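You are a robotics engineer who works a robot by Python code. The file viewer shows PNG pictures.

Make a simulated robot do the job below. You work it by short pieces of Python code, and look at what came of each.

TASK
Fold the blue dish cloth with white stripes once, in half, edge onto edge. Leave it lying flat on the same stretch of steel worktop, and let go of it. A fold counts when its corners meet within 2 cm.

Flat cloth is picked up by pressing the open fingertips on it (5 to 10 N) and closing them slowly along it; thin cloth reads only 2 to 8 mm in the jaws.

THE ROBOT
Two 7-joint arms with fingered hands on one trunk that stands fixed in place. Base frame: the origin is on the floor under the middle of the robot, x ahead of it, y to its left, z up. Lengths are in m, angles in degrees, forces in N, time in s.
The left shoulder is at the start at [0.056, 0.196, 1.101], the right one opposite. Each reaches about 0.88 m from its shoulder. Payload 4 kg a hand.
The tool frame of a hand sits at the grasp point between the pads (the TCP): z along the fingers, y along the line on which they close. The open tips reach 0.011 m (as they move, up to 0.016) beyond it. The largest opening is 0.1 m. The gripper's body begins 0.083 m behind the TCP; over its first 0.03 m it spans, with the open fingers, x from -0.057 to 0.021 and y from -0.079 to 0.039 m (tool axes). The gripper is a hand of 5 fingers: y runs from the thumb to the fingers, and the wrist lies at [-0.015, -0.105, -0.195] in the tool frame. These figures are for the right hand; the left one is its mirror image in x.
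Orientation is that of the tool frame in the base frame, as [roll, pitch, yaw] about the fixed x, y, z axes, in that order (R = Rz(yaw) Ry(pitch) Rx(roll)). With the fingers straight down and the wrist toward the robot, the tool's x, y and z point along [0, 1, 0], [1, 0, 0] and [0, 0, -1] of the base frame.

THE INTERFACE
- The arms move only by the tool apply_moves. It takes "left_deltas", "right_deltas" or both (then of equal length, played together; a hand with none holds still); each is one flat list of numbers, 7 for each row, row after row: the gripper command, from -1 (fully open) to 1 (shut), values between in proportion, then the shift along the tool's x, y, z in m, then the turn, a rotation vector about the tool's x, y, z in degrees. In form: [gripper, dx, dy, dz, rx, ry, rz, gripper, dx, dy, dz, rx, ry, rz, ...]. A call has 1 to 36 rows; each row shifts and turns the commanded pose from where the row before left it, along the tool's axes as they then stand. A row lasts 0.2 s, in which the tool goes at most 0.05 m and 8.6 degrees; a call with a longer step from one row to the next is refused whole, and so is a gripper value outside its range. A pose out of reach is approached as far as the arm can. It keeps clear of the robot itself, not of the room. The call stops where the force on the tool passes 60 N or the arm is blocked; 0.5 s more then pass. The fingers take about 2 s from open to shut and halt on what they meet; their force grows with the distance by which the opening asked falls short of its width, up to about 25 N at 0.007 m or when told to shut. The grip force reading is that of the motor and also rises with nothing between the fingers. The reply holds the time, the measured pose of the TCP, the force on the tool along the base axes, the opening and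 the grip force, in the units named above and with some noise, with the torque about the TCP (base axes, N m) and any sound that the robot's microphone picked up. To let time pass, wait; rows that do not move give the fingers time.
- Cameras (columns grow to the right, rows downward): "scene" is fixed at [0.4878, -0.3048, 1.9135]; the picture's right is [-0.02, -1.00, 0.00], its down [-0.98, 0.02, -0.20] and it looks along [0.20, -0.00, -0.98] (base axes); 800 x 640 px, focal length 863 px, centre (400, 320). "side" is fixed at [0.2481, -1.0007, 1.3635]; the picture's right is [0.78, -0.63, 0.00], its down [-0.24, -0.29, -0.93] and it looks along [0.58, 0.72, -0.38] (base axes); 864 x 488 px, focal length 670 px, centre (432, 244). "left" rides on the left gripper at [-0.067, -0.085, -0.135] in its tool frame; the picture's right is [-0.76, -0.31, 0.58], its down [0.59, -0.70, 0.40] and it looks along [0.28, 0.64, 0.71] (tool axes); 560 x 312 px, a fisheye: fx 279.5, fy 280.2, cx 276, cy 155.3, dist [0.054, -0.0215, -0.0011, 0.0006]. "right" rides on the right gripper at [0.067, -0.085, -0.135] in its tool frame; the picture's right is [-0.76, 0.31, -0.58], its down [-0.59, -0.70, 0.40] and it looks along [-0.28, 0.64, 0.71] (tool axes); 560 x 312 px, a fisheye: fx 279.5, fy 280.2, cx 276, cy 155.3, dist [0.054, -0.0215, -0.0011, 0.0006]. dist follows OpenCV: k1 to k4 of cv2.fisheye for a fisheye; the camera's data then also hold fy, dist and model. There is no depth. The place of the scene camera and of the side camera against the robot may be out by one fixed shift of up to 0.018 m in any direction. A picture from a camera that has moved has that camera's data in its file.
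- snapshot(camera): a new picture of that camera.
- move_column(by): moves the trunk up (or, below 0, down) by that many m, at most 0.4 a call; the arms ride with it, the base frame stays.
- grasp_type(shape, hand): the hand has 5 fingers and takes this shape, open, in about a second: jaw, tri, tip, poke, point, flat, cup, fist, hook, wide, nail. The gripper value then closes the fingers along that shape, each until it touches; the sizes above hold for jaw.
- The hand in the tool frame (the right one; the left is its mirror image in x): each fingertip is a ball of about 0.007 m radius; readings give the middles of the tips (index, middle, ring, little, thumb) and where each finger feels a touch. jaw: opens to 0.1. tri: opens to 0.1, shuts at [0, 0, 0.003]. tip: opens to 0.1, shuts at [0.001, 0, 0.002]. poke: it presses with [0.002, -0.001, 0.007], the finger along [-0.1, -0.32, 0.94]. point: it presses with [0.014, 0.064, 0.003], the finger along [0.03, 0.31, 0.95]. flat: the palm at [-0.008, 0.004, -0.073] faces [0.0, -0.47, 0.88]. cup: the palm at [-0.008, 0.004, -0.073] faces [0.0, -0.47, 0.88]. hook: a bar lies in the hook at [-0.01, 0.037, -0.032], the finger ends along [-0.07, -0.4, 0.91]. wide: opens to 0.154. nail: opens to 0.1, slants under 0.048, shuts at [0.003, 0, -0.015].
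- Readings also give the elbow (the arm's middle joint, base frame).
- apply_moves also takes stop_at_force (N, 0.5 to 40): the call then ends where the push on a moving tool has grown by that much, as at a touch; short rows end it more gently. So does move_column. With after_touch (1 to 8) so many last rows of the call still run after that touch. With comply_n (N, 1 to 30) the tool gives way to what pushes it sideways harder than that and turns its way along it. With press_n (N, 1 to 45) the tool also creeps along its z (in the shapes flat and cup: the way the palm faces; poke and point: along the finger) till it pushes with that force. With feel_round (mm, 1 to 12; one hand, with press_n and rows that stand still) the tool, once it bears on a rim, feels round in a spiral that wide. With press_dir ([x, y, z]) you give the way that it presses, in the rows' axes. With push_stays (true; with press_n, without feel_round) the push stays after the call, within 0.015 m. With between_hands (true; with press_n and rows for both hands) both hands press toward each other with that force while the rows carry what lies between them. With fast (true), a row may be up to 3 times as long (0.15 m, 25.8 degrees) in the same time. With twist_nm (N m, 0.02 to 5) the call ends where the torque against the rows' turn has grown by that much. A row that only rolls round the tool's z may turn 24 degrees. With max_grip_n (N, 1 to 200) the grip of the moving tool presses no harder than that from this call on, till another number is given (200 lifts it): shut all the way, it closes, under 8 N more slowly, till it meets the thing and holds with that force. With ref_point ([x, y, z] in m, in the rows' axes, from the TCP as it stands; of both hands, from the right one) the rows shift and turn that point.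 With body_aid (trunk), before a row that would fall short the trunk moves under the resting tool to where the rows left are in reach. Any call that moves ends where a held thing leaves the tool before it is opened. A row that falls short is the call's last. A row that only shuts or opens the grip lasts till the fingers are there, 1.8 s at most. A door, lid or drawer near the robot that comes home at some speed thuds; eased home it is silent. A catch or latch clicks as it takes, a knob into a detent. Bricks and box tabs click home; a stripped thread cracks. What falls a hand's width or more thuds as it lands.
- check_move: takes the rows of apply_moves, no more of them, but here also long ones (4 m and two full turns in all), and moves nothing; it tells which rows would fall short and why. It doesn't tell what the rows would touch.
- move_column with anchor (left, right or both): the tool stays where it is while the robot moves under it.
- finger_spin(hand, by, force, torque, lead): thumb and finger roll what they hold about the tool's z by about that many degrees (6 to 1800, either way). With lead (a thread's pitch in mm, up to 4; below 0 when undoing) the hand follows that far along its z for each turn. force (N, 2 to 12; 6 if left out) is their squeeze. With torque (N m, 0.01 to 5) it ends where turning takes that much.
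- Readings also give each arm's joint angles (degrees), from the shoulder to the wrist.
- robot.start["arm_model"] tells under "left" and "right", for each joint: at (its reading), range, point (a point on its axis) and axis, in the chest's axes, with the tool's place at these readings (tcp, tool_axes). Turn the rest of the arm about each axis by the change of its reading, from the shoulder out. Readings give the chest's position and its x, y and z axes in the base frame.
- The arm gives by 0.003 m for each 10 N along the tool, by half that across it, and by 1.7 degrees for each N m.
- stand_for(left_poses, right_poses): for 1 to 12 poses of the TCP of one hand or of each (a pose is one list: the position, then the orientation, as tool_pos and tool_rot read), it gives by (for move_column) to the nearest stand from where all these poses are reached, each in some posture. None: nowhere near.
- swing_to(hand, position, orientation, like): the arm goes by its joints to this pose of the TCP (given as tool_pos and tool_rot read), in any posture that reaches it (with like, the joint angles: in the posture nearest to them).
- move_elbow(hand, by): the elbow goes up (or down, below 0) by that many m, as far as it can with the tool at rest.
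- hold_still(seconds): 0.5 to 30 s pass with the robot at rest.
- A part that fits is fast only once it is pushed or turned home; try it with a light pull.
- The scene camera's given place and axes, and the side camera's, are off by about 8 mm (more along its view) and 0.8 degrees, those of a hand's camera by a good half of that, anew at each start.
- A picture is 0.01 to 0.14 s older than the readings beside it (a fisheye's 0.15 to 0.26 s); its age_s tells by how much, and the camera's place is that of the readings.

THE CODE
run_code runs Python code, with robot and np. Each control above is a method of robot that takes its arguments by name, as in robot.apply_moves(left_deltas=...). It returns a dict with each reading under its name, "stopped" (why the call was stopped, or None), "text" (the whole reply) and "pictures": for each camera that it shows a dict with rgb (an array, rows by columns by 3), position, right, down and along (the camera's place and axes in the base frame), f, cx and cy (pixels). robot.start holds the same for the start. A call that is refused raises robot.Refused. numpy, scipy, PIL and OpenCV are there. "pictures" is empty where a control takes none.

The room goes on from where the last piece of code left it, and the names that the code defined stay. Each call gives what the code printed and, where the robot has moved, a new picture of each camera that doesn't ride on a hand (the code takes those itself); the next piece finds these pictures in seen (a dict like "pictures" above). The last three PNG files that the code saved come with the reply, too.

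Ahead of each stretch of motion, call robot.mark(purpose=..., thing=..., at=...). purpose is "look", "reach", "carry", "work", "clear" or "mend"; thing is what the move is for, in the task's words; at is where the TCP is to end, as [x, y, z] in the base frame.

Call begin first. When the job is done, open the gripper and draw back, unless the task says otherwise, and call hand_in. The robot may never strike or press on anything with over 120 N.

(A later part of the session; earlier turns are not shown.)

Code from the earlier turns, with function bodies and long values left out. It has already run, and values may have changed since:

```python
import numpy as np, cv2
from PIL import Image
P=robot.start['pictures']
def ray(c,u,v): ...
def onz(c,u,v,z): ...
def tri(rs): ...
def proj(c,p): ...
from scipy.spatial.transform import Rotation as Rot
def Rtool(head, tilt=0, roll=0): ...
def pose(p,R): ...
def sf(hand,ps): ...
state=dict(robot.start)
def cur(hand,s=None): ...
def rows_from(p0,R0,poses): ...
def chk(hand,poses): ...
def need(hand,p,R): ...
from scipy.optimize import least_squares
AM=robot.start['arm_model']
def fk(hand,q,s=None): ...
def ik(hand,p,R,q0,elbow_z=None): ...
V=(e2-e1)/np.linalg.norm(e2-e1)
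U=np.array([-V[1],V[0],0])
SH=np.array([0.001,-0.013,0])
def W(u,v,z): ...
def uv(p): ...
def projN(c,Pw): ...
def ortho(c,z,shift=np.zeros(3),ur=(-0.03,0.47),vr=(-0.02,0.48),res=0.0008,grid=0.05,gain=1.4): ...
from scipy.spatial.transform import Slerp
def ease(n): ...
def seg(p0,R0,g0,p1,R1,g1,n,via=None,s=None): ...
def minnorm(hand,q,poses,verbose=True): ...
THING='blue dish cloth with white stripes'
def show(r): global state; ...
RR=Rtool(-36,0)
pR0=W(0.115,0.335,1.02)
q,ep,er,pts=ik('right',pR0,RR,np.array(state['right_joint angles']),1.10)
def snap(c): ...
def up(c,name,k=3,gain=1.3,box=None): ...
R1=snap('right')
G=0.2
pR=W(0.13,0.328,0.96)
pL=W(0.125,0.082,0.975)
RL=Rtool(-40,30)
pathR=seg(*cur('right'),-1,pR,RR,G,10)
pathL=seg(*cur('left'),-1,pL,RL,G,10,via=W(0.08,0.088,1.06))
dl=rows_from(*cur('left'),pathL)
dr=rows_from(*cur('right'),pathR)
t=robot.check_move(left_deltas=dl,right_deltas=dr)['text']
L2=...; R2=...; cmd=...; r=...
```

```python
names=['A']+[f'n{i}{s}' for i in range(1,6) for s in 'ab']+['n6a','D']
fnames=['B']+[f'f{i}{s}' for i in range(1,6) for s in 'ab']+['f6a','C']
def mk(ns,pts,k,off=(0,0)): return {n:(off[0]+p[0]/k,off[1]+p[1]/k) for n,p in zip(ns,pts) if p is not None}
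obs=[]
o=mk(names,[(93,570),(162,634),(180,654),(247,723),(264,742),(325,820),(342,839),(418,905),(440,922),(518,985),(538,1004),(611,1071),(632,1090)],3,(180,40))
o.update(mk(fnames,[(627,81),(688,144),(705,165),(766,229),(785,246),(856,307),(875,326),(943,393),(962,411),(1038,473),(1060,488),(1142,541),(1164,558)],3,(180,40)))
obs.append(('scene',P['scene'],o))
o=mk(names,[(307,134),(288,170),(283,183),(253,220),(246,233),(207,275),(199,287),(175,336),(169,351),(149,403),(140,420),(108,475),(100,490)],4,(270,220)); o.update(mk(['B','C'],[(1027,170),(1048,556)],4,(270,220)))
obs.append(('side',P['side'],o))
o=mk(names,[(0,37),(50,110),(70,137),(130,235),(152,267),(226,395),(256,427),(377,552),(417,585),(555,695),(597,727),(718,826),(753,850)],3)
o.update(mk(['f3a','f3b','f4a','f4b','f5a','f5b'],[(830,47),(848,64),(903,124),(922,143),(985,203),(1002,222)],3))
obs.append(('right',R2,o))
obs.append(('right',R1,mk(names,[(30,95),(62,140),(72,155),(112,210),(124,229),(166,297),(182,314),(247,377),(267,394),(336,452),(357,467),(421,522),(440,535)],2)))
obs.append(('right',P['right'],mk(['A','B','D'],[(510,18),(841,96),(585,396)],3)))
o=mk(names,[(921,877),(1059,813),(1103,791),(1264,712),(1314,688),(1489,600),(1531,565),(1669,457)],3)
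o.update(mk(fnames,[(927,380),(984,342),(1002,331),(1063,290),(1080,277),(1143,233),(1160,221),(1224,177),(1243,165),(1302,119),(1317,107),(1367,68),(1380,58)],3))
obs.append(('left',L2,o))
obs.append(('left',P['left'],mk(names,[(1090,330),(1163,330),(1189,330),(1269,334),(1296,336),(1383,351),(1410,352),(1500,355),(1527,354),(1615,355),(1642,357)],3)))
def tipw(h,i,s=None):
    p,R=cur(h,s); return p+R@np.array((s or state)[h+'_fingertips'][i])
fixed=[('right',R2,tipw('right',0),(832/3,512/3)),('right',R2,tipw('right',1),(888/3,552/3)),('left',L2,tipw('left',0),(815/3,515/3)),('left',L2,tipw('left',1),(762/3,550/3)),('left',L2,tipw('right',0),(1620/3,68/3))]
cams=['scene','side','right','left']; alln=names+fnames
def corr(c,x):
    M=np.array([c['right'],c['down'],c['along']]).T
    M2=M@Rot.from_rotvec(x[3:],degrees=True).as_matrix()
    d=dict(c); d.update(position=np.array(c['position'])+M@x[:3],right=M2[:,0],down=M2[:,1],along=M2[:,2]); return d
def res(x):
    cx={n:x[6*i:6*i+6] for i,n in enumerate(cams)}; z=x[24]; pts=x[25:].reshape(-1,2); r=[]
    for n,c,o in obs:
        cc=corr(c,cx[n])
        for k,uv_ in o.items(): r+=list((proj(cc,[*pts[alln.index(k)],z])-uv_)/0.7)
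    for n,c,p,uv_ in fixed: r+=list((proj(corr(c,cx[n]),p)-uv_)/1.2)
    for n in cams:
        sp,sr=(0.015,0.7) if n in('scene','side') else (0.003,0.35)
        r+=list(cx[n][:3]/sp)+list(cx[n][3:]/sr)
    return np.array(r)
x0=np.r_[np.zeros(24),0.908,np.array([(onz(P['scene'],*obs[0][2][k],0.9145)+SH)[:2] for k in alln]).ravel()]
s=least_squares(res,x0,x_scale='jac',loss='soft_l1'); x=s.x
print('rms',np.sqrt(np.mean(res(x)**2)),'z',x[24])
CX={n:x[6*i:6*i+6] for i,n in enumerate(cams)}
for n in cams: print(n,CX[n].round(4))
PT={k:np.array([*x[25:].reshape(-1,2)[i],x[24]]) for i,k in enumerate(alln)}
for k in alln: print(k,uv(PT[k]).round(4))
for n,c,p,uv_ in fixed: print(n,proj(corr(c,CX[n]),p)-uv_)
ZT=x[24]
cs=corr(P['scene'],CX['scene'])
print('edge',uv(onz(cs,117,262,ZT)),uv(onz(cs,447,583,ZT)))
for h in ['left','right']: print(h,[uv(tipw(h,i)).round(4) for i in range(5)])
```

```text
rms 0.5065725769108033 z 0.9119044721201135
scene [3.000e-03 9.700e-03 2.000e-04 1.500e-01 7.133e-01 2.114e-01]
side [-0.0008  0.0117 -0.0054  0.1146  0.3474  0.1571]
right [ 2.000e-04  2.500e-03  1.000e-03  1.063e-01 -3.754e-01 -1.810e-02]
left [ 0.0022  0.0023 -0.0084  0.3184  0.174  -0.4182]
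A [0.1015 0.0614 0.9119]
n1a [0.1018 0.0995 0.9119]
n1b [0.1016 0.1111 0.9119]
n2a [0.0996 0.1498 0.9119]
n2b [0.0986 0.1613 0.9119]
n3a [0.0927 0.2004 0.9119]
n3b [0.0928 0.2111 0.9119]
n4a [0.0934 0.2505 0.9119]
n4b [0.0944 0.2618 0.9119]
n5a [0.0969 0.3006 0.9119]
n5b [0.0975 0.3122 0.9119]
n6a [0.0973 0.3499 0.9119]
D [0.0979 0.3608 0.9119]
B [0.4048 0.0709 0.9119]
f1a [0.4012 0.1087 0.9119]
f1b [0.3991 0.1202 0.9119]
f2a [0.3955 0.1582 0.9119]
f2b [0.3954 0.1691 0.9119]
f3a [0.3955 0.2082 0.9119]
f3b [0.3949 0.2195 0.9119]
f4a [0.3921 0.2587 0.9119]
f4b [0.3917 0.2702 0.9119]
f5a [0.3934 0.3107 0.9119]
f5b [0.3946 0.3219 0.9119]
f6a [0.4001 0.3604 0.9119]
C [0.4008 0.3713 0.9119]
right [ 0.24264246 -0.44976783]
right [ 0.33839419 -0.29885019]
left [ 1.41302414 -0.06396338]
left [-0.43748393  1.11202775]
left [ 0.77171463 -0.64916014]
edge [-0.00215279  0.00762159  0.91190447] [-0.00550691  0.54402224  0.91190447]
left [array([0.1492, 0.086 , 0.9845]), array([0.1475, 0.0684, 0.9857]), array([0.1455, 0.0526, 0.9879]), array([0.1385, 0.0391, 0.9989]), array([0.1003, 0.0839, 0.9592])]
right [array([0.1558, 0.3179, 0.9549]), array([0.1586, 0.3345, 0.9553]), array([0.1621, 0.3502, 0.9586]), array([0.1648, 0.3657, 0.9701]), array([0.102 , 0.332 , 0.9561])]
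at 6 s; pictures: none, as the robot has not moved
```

```python
thL=np.array(state['left_fingertips'][4]); thR=np.array(state['right_fingertips'][4])
RR=Rtool(-36,1); RL=Rtool(-40,30)
zc=ZT+0.007
pR=W(0.1065,0.333,zc-0.003)-RR@thR; pL=W(0.111,0.091,zc-0.003)-RL@thL
s_=np.array([0.15,0.35,0.55,0.7,0.8,0.87,0.92,0.96,1.0])
def descend(p0,R0,p1,R1,g,s_):
    out=[]; sl=Slerp([0,1],Rot.from_matrix([R0,R1]))
    for t in s_:
        th=min(1,t/0.7); p=p0+(p1-p0)*np.array([th,th,t]); out.append((g,p,sl(th).as_matrix()))
    return out
# rows start from the commanded pose
pathL=descend(*cmd['left'],pL,RL,G,s_); pathR=descend(*cmd['right'],pR,RR,G,s_)
dl=rows_from(*cmd['left'],pathL); dr=rows_from(*cmd['right'],pathR)
t=robot.check_move(left_deltas=dl,right_deltas=dr)['text']; print(t, uv(pL),uv(pR))
if 'every row is in reach' in t:
    robot.mark(purpose='reach',thing=THING,at=[float(x) for x in pL])
    r=robot.apply_moves(left_deltas=dl,right_deltas=dr,stop_at_force=3); show(r); print(r['text'])
    for h in ['left','right']: print(h,[uv(tipw(h,i)).round(4) for i in range(5)])
    R3=snap('right'); L3=snap('left'); up(R3,'r3.png'); up(L3,'l3.png')
```

```text
every row is in reach
left fingertips at the last pose, as now bent (base frame): [[0.812, -0.163, 0.943], [0.823, -0.15, 0.943], [0.833, -0.137, 0.946], [0.838, -0.122, 0.957], [0.779, -0.128, 0.916]]
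right fingertips at the last pose, as now bent (base frame): [[0.655, -0.325, 0.917], [0.645, -0.339, 0.917], [0.637, -0.352, 0.92], [0.628, -0.366, 0.933], [0.607, -0.297, 0.917]] [0.13377019 0.08956095 0.93219274] [0.13432539 0.32878149 0.91939617]
stopped: stopped in row 9 (right hand): the force on the tool changed by as much as was asked; the commanded pose now lies on the row's line, as far along as the tool got t 8.5
left uv [0.1311 0.0897 0.9353] rot [150.1, -0.2, 50.1] F [0.4, 0.4, 1.9] T [0.02, 0.02, 0.01] gap 0.0408 grip 0.1 
   q [83.4, -1.4, -64.0, 40.5, 66.1, -29.1, -5.5] elbow [-0.368  0.157  1.034] 
   tips [[-0.0059, 0.0268, 0.0046], [0.0118, 0.0272, 0.0035], [0.0277, 0.0278, 0.0013], [0.0417, 0.0282, -0.0112], [0.0003, -0.0273, 0.002]]
right uv [0.133  0.3286 0.9241] rot [179.2, -0.2, 54.0] F [0.6, 0.3, 1.9] T [0.0, 0.03, -0.03] gap 0.041 grip 0.1 
   q [86.0, 53.1, -72.4, 97.4, 47.7, -90.6, 75.5] elbow [-0.017  0.671  1.069] 
   tips [[0.0058, 0.0271, 0.0042], [-0.011, 0.0273, 0.0038], [-0.0271, 0.0284, 0.0005], [-0.0428, 0.0287, -0.0111], [0.0, -0.0282, 0.003]]
chest [0.0362, -0.0005, 1.1043]
{"left joints allow a turn about the tool's z of": [0.0, 0.0], "right joints allow a turn about the tool's z of": [110.0, -150.0], 'stopped in row 9 (right hand)': "the force on the tool changed by as much as was asked; the commanded pose now lies on the row's line, as far along as the tool got"}
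t: 8.5
left_tool_pos: [0.7958, -0.1413, 0.9353]
left_tool_rot: [150.1, -0.2, 50.1]
left_ft_force: [0.4, 0.4, 1.9]
left_torque: [0.02, 0.02, 0.01]
left_finger_gap: 0.0408
left_grip_force: 0.1
left_shape: jaw
left_fingertips: [[-0.0059, 0.0268, 0.0046], [0.0118, 0.0272, 0.0035], [0.0277, 0.0278, 0.0013], [0.0417, 0.0282, -0.0112], [0.0003, -0.0273, 0.002]]
left_joint angles: [83.4, -1.4, -64.0, 40.5, 66.1, -29.1, -5.5]
left_elbow: [0.393, 0.1615, 1.0344]
right_tool_pos: [0.6294, -0.3127, 0.9241]
right_tool_rot: [179.2, -0.2, 54.0]
right_ft_force: [0.6, 0.3, 1.9]
right_torque: [0.0, 0.03, -0.03]
right_finger_gap: 0.041
right_grip_force: 0.1
right_shape: jaw
right_fingertips: [[0.0058, 0.0271, 0.0042], [-0.011, 0.0273, 0.0038], [-0.0271, 0.0284, 0.0005], [-0.0428, 0.0287, -0.0111], [0.0, -0.0282, 0.003]]
right_joint angles: [86.0, 53.1, -72.4, 97.4, 47.7, -90.6, 75.5]
right_elbow: [0.2821, -0.4514, 1.069]
left joints allow a turn about the tool's z of: [0.0, 0.0]
right joints allow a turn about the tool's z of: [110.0, -150.0]
trunk travel left (down, up): [-0.301, 0.446]
chest position: [0.0362, -0.0005, 1.1043]
chest axes: [[0.9926, -0.0001, -0.1214], [0.0001, 1.0, 0.0001], [0.1214, -0.0001, 0.9926]]
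stopped in row 9 (right hand): the force on the tool changed by as much as was asked; the commanded pose now lies on the row's line, as far along as the tool got
left [array([0.157 , 0.0935, 0.9447]), array([0.1553, 0.0759, 0.9459]), array([0.1535, 0.0601, 0.9481]), array([0.1464, 0.0467, 0.9592]), array([0.1084, 0.0912, 0.92  ])]
right [array([0.159 , 0.3188, 0.9203]), array([0.1617, 0.3354, 0.9206]), array([0.1652, 0.3511, 0.9239]), array([0.1677, 0.3667, 0.9355]), array([0.1052, 0.3328, 0.9207])]
at 9 s; pictures: scene, side, r3.png, l3.png
```

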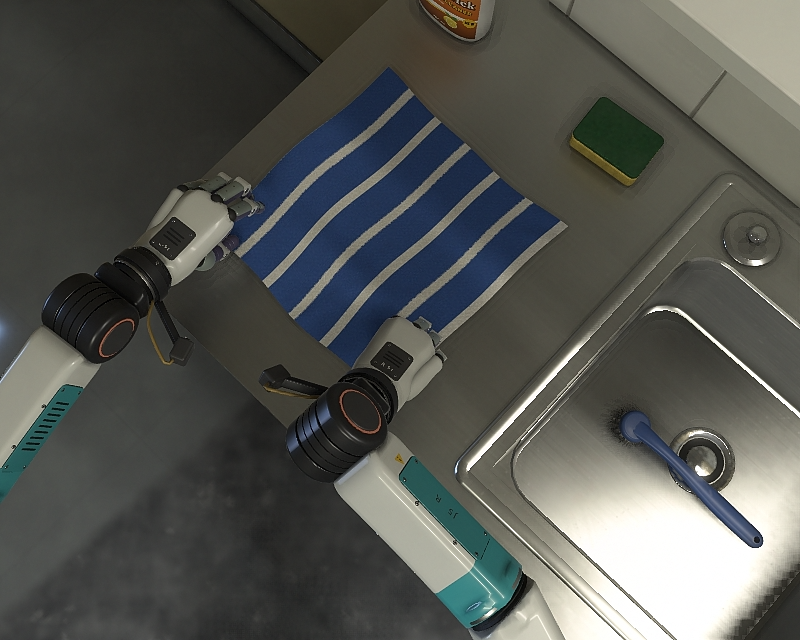

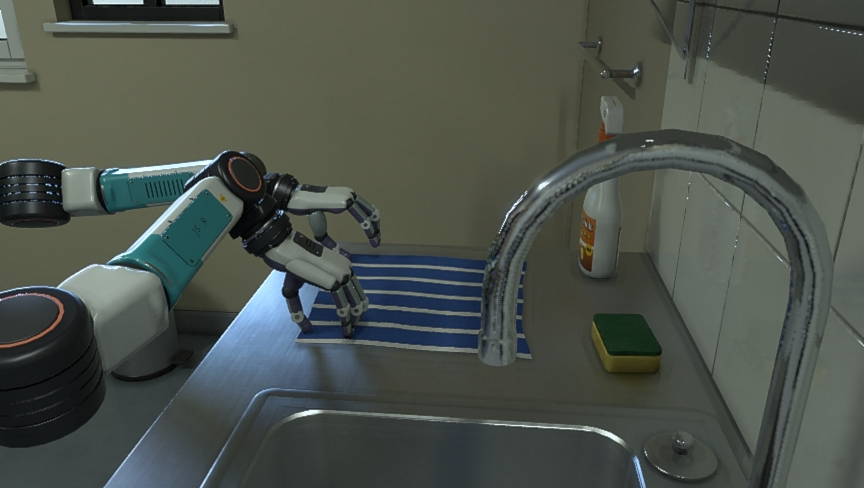

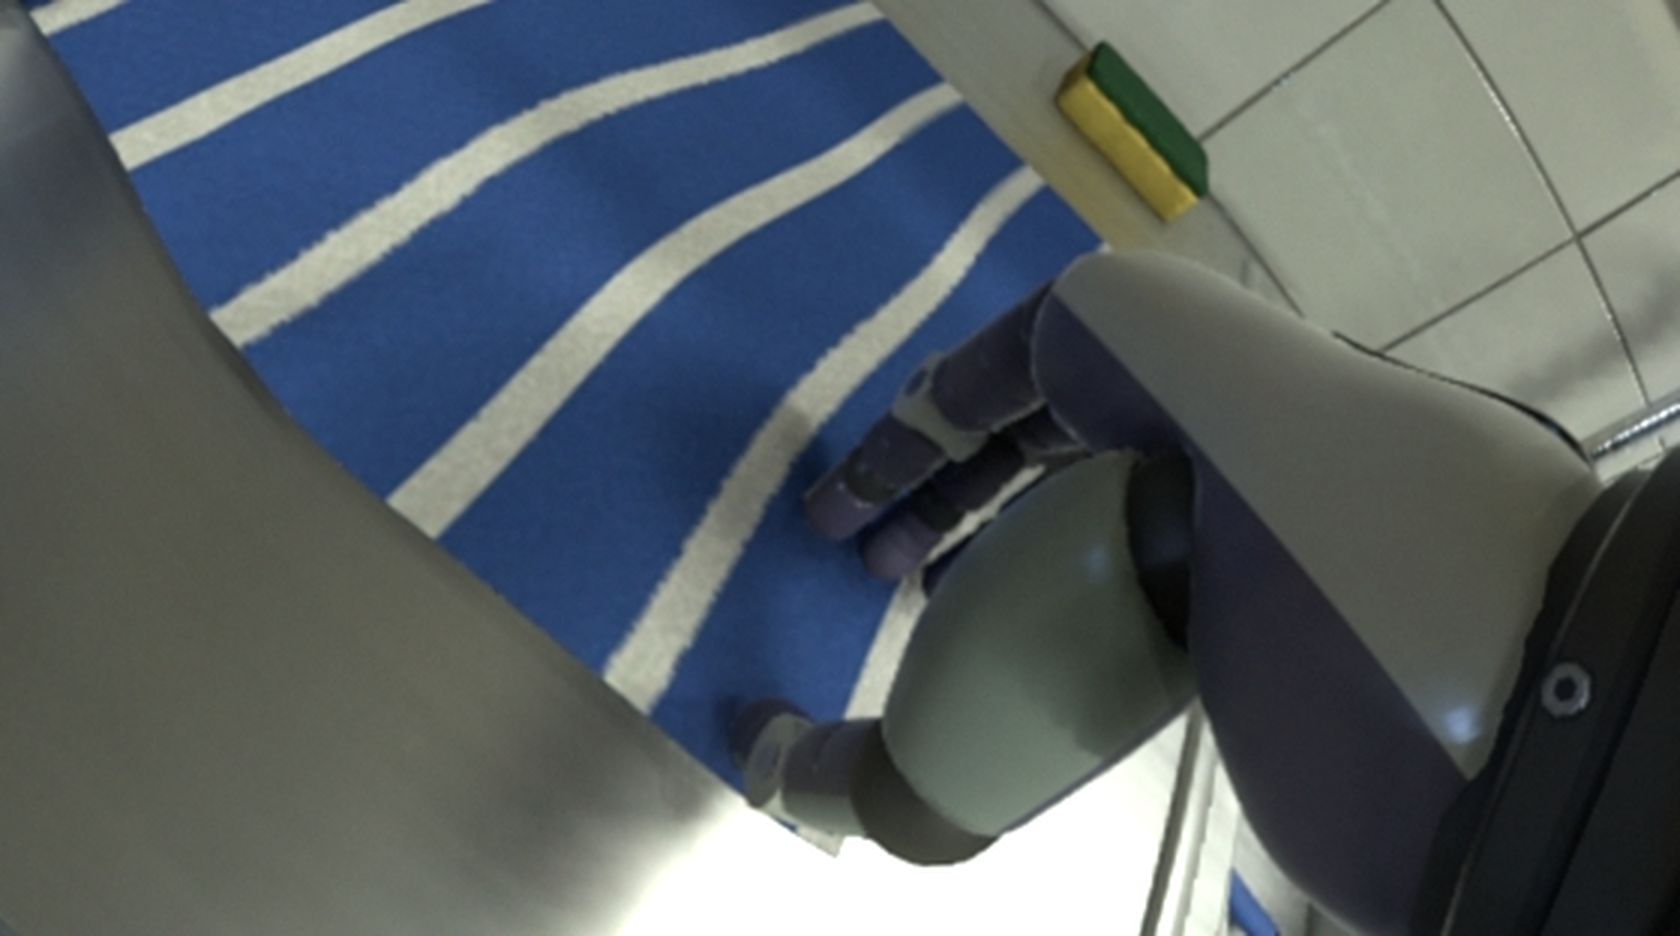

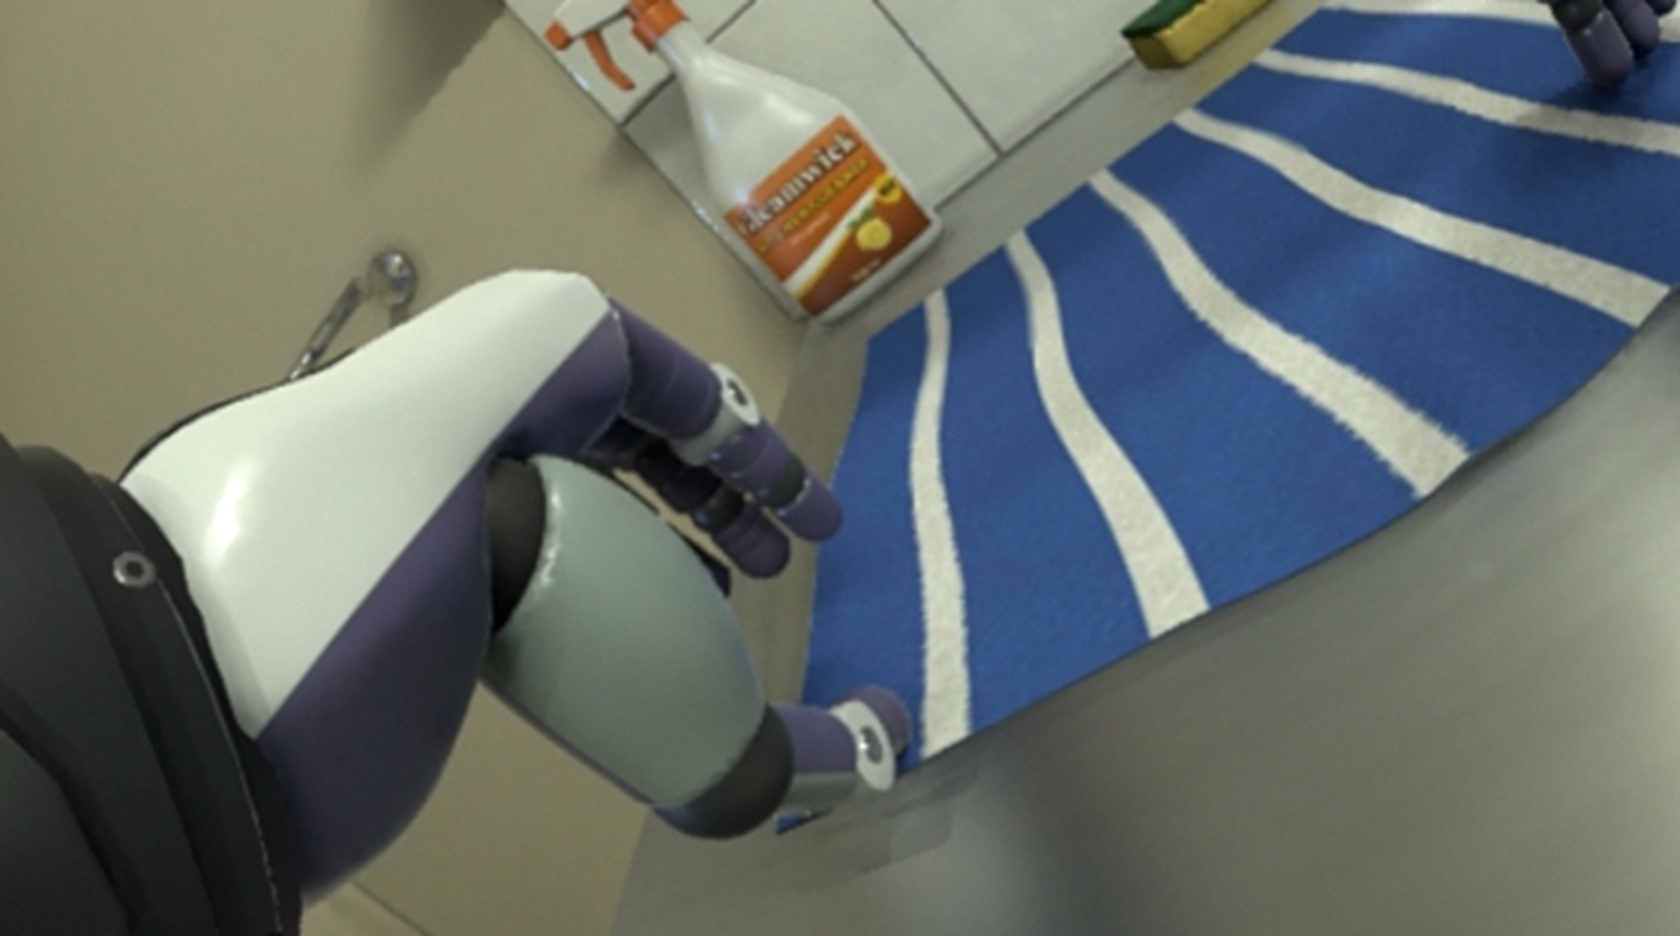

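```python
pL0=cur('left')[0]; pR0=cur('right')[0]
sh=-0.067*U+0.012*V
n=12; e=ease(n)
tip0=pL0+RL@thL
pathL=[(G,pL0,RL)]*2; pathR=[(G,pR0,RR)]*2
for t_ in e:
    Rl=Rtool(-40,30-29*t_)
    pathL.append((G,tip0+sh*t_-Rl@thL,Rl)); pathR.append((G,pR0+sh*t_,RR))
dl=rows_from(pL0,RL,pathL); dr=rows_from(pR0,RR,pathR)
t=robot.check_move(left_deltas=dl,right_deltas=dr)['text']; print(t, uv(pathL[-1][1]),uv(pathR[-1][1]))
_=minnorm('left',state['left_joint angles'],pathL[3::3])
_=minnorm('right',state['right_joint angles'],pathR[3::5])
if 'every row is in reach' in t:
    robot.mark(purpose='work',thing=THING,at=[float(x) for x in pathL[-1][1]])
    r=robot.apply_moves(left_deltas=dl,right_deltas=dr,press_n=4); show(r)
    RL=pathL[-1][2]
    for h in ['left','right']: print(h,[uv(tipw(h,i)).round(4) for i in range(5)])
    R4=snap('right'); L4=snap('left'); up(R4,'r4.png'); up(L4,'l4.png')
```

```text
every row is in reach
left fingertips at the last pose, as now bent (base frame): [[0.761, -0.129, 0.918], [0.772, -0.116, 0.918], [0.783, -0.104, 0.921], [0.793, -0.093, 0.934], [0.724, -0.09, 0.92]]
right fingertips at the last pose, as now bent (base frame): [[0.599, -0.286, 0.919], [0.589, -0.3, 0.919], [0.581, -0.313, 0.922], [0.572, -0.327, 0.935], [0.551, -0.259, 0.919]] [0.06908322 0.10130997 0.92219824] [0.06601753 0.34059455 0.9241    ]
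[0.127 0.091 0.934] [ 84.  -1. -64.  40.  67. -31.  -5.] elbow [-0.368  0.158  1.038] err 0.0
[0.109 0.094 0.931] [ 87.  -1. -66.  40.  67. -41.  -3.] elbow [-0.366  0.158  1.053] err 0.0
[0.086 0.098 0.926] [ 90.  -4. -67.  36.  70. -52.  -4.] elbow [-0.356  0.166  1.072] err 0.0
[0.07  0.101 0.922] [ 92.  -6. -67.  31.  71. -59.  -6.] elbow [-0.347  0.178  1.085] err 0.0
[0.128 0.329 0.924] [ 86.  53. -73.  98.  47. -91.  76.] elbow [-0.015  0.673  1.068] err 0.0
[0.091 0.336 0.924] [ 85.  55. -72. 106.  48. -95.  81.] elbow [-0.016  0.681  1.067] err 0.0
[0.066 0.341 0.924] [ 85.  55. -72. 112.  48. -98.  85.] elbow [-0.016  0.685  1.066] err 0.0
stopped: None t 11.8
left uv [0.0711 0.1014 0.9231] rot [179.1, -0.1, 50.1] F [0.1, 0.1, 1.9] T [0.04, 0.06, 0.06] gap 0.0423 grip 0.1 
   q [92.5, -7.3, -66.1, 29.0, 70.5, -60.0, -7.1] elbow [-0.341  0.181  1.088] 
   tips [[-0.0059, 0.0268, 0.0046], [0.0118, 0.0272, 0.0035], [0.0277, 0.0278, 0.0013], [0.0417, 0.0282, -0.0112], [0.0, -0.0307, 0.0041]]
right uv [0.0668 0.3392 0.9225] rot [179.0, 0.0, 54.1] F [0.5, -0.6, 2.6] T [0.04, 0.04, -0.01] gap 0.0419 grip 0.1 
   q [84.3, 55.0, -71.4, 111.5, 47.7, -98.5, 84.3] elbow [-0.018  0.683  1.06 ] 
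   tips [[0.0058, 0.0271, 0.0042], [-0.011, 0.0273, 0.0038], [-0.0271, 0.0284, 0.0005], [-0.0428, 0.0287, -0.0111], [0.0, -0.0291, 0.0034]]
chest [0.0361, -0.0005, 1.1042]
{"left joints allow a turn about the tool's z of": [0.0, -50.0], "right joints allow a turn about the tool's z of": [100.0, -230.0]}
left [array([0.0984, 0.1051, 0.9189]), array([0.0973, 0.0874, 0.92  ]), array([0.0965, 0.0715, 0.9223]), array([0.0956, 0.0576, 0.9348]), array([0.0406, 0.1039, 0.9185])]
right [array([0.0927, 0.3293, 0.9188]), array([0.0955, 0.3459, 0.9192]), array([0.0989, 0.3617, 0.9225]), array([0.1014, 0.3772, 0.9341]), array([0.0381, 0.3436, 0.9186])]
at 12 s; pictures: scene, side, r4.png, l4.png
```

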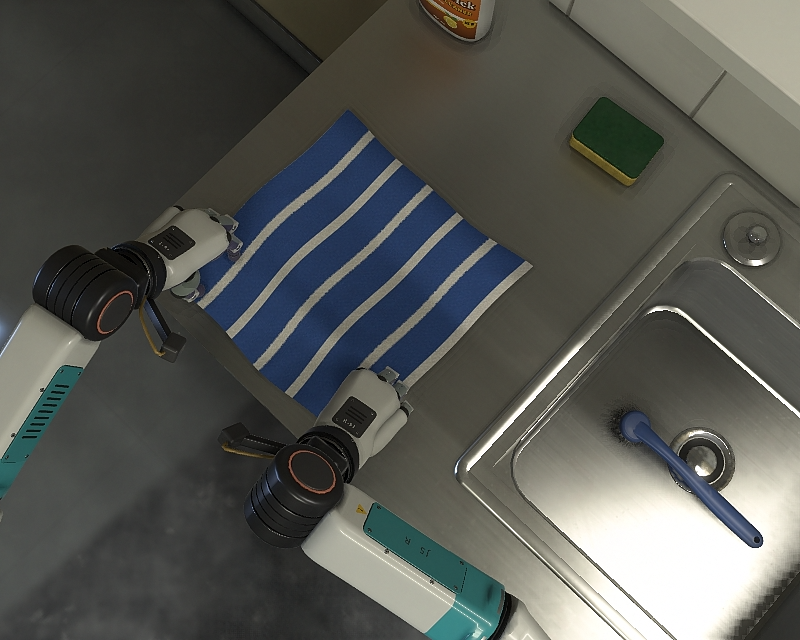

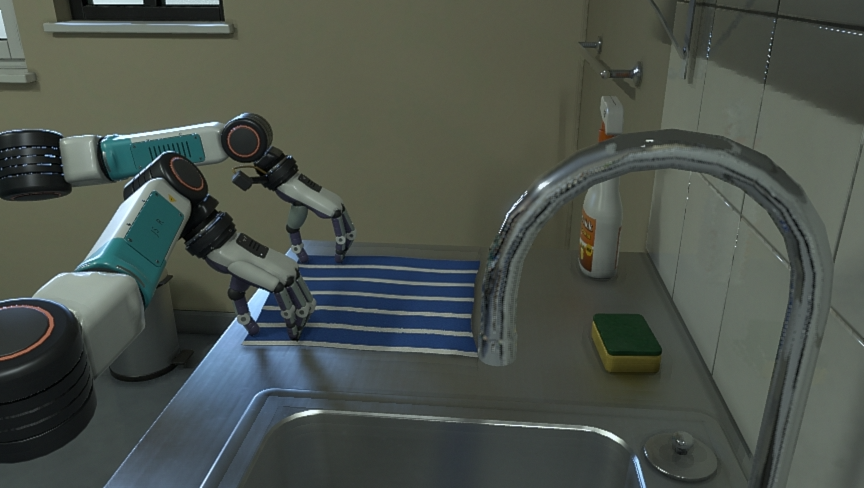

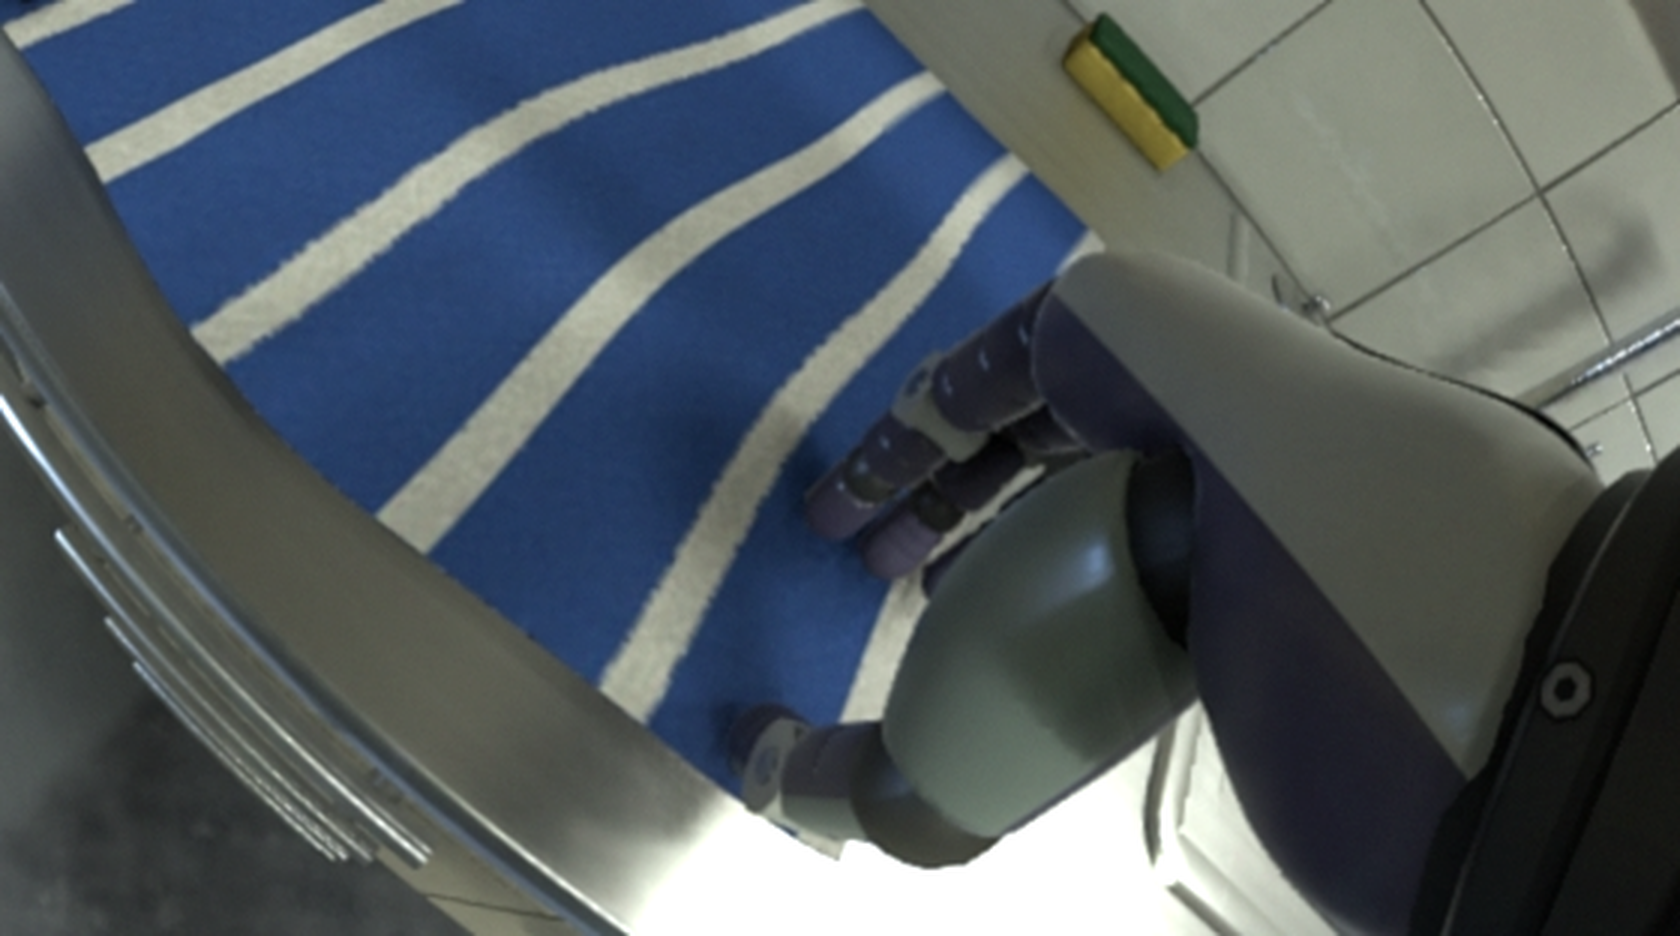

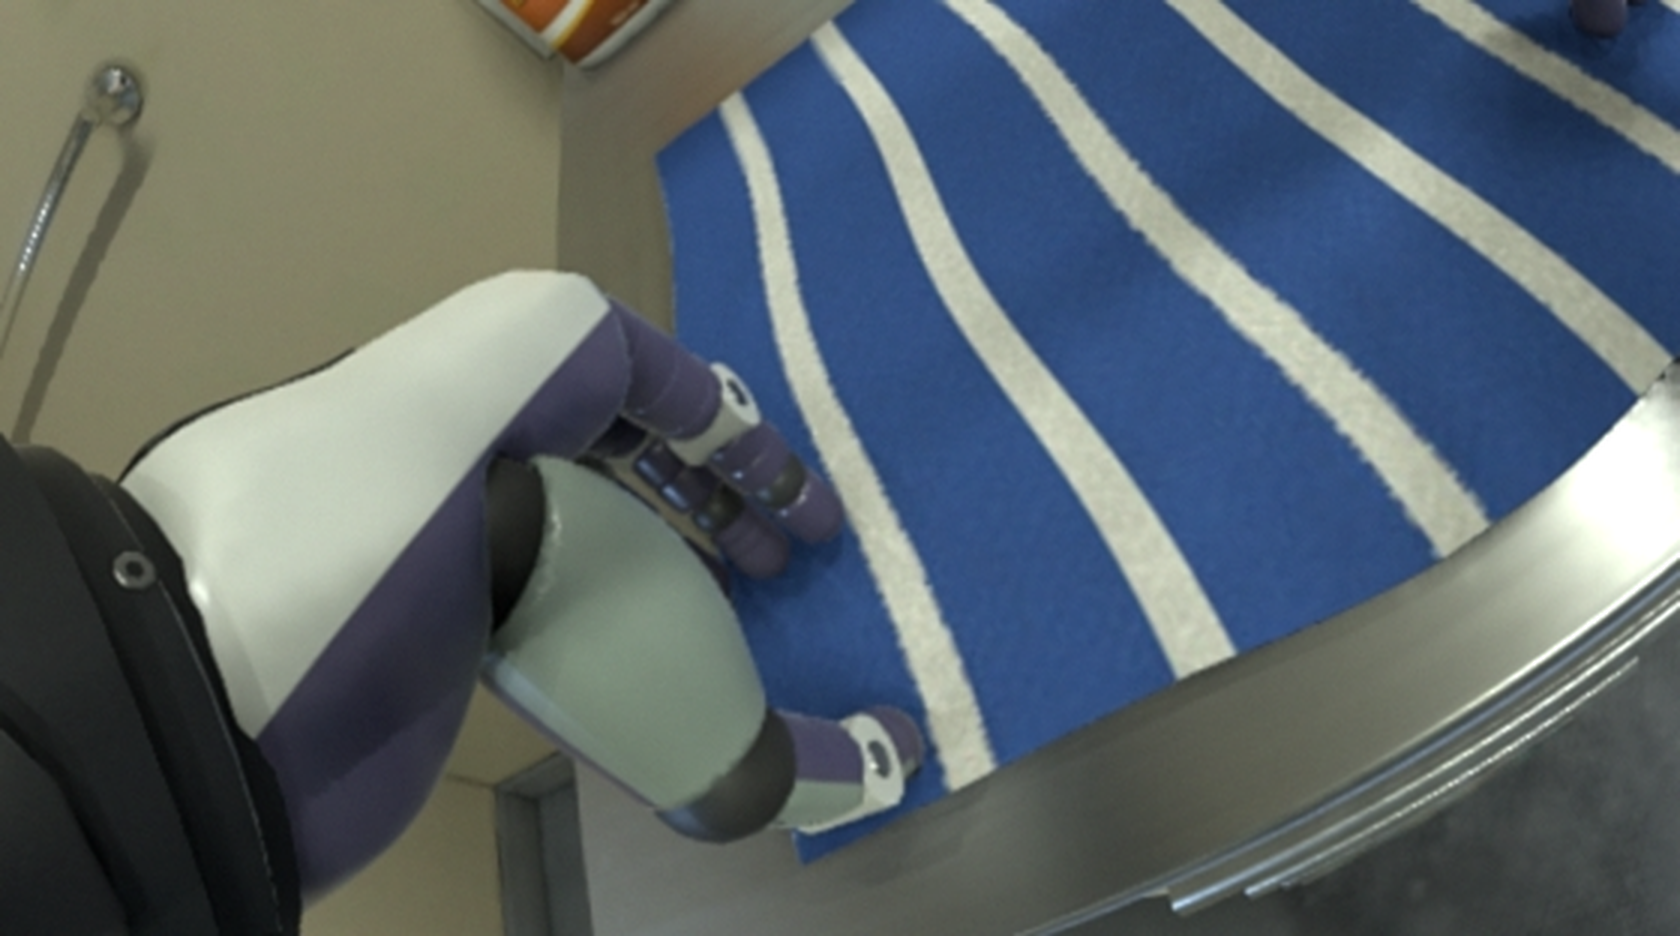

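```python
S4=dict(seen)
ZT=0.9125
gs=[G]*3+list(np.linspace(0.3,1.0,8))+[1.0]*2
d=[]
for g in gs: d+=[float(g),0,0,0,0,0,0]
robot.mark(purpose='work',thing=THING,at=[float(x) for x in cur('left')[0]])
r=robot.apply_moves(left_deltas=d,right_deltas=d,press_n=7); show(r)
for h in ['left','right']: print(h,[uv(tipw(h,i)).round(4) for i in range(5)])
R5=snap('right'); L5=snap('left'); up(R5,'r5.png'); up(L5,'l5.png')
up(snap('side'),'s5.png',5,1.4,(200,200,520,380))
```

```text
stopped: None t 17.1
left uv [0.0697 0.1025 0.9202] rot [178.8, 0.0, 50.1] F [1.1, 0.1, 7.1] T [0.01, -0.07, 0.03] gap 0.0087 grip 25.0 
   q [91.9, -7.0, -66.1, 29.7, 70.1, -59.4, -6.7] elbow [-0.344  0.183  1.086] 
   tips [[-0.0083, 0.0105, 0.0028], [0.0111, 0.0075, 0.0022], [0.0276, 0.0053, 0.0007], [0.0433, 0.0084, -0.0118], [-0.002, 0.001, -0.0036]]
right uv [0.0661 0.3407 0.9205] rot [178.4, 0.1, 54.1] F [0.8, -1.5, 7.0] T [-0.11, -0.01, 0.03] gap 0.0057 grip 25.2 
   q [83.8, 55.0, -71.5, 111.6, 46.8, -98.3, 84.5] elbow [-0.017  0.685  1.059] 
   tips [[0.0035, 0.0124, 0.0034], [-0.0107, 0.0061, 0.002], [-0.0271, 0.0056, 0.0005], [-0.0418, 0.0073, -0.0115], [0.0007, -0.0004, -0.0012]]
chest [0.035, -0.0004, 1.1037]
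{'left_mean force': [0.16, 0.11, 6.23], 'right_mean force': [0.15, -0.1, 6.33], "left joints allow a turn about the tool's z of": [0.0, -50.0], "right joints allow a turn about the tool's z of": [100.0, -230.0]}
left [array([0.0809, 0.1099, 0.9176]), array([0.0763, 0.0908, 0.9182]), array([0.0727, 0.0746, 0.9196]), array([0.0742, 0.0587, 0.9322]), array([0.0708, 0.1044, 0.9238])]
right [array([0.0779, 0.3353, 0.9174]), array([0.0738, 0.3503, 0.9187]), array([0.0758, 0.3666, 0.9202]), array([0.0793, 0.3809, 0.9323]), array([0.0656, 0.34  , 0.9217])]
at 18 s; pictures: scene, side, r5.png, l5.png, s5.png
```

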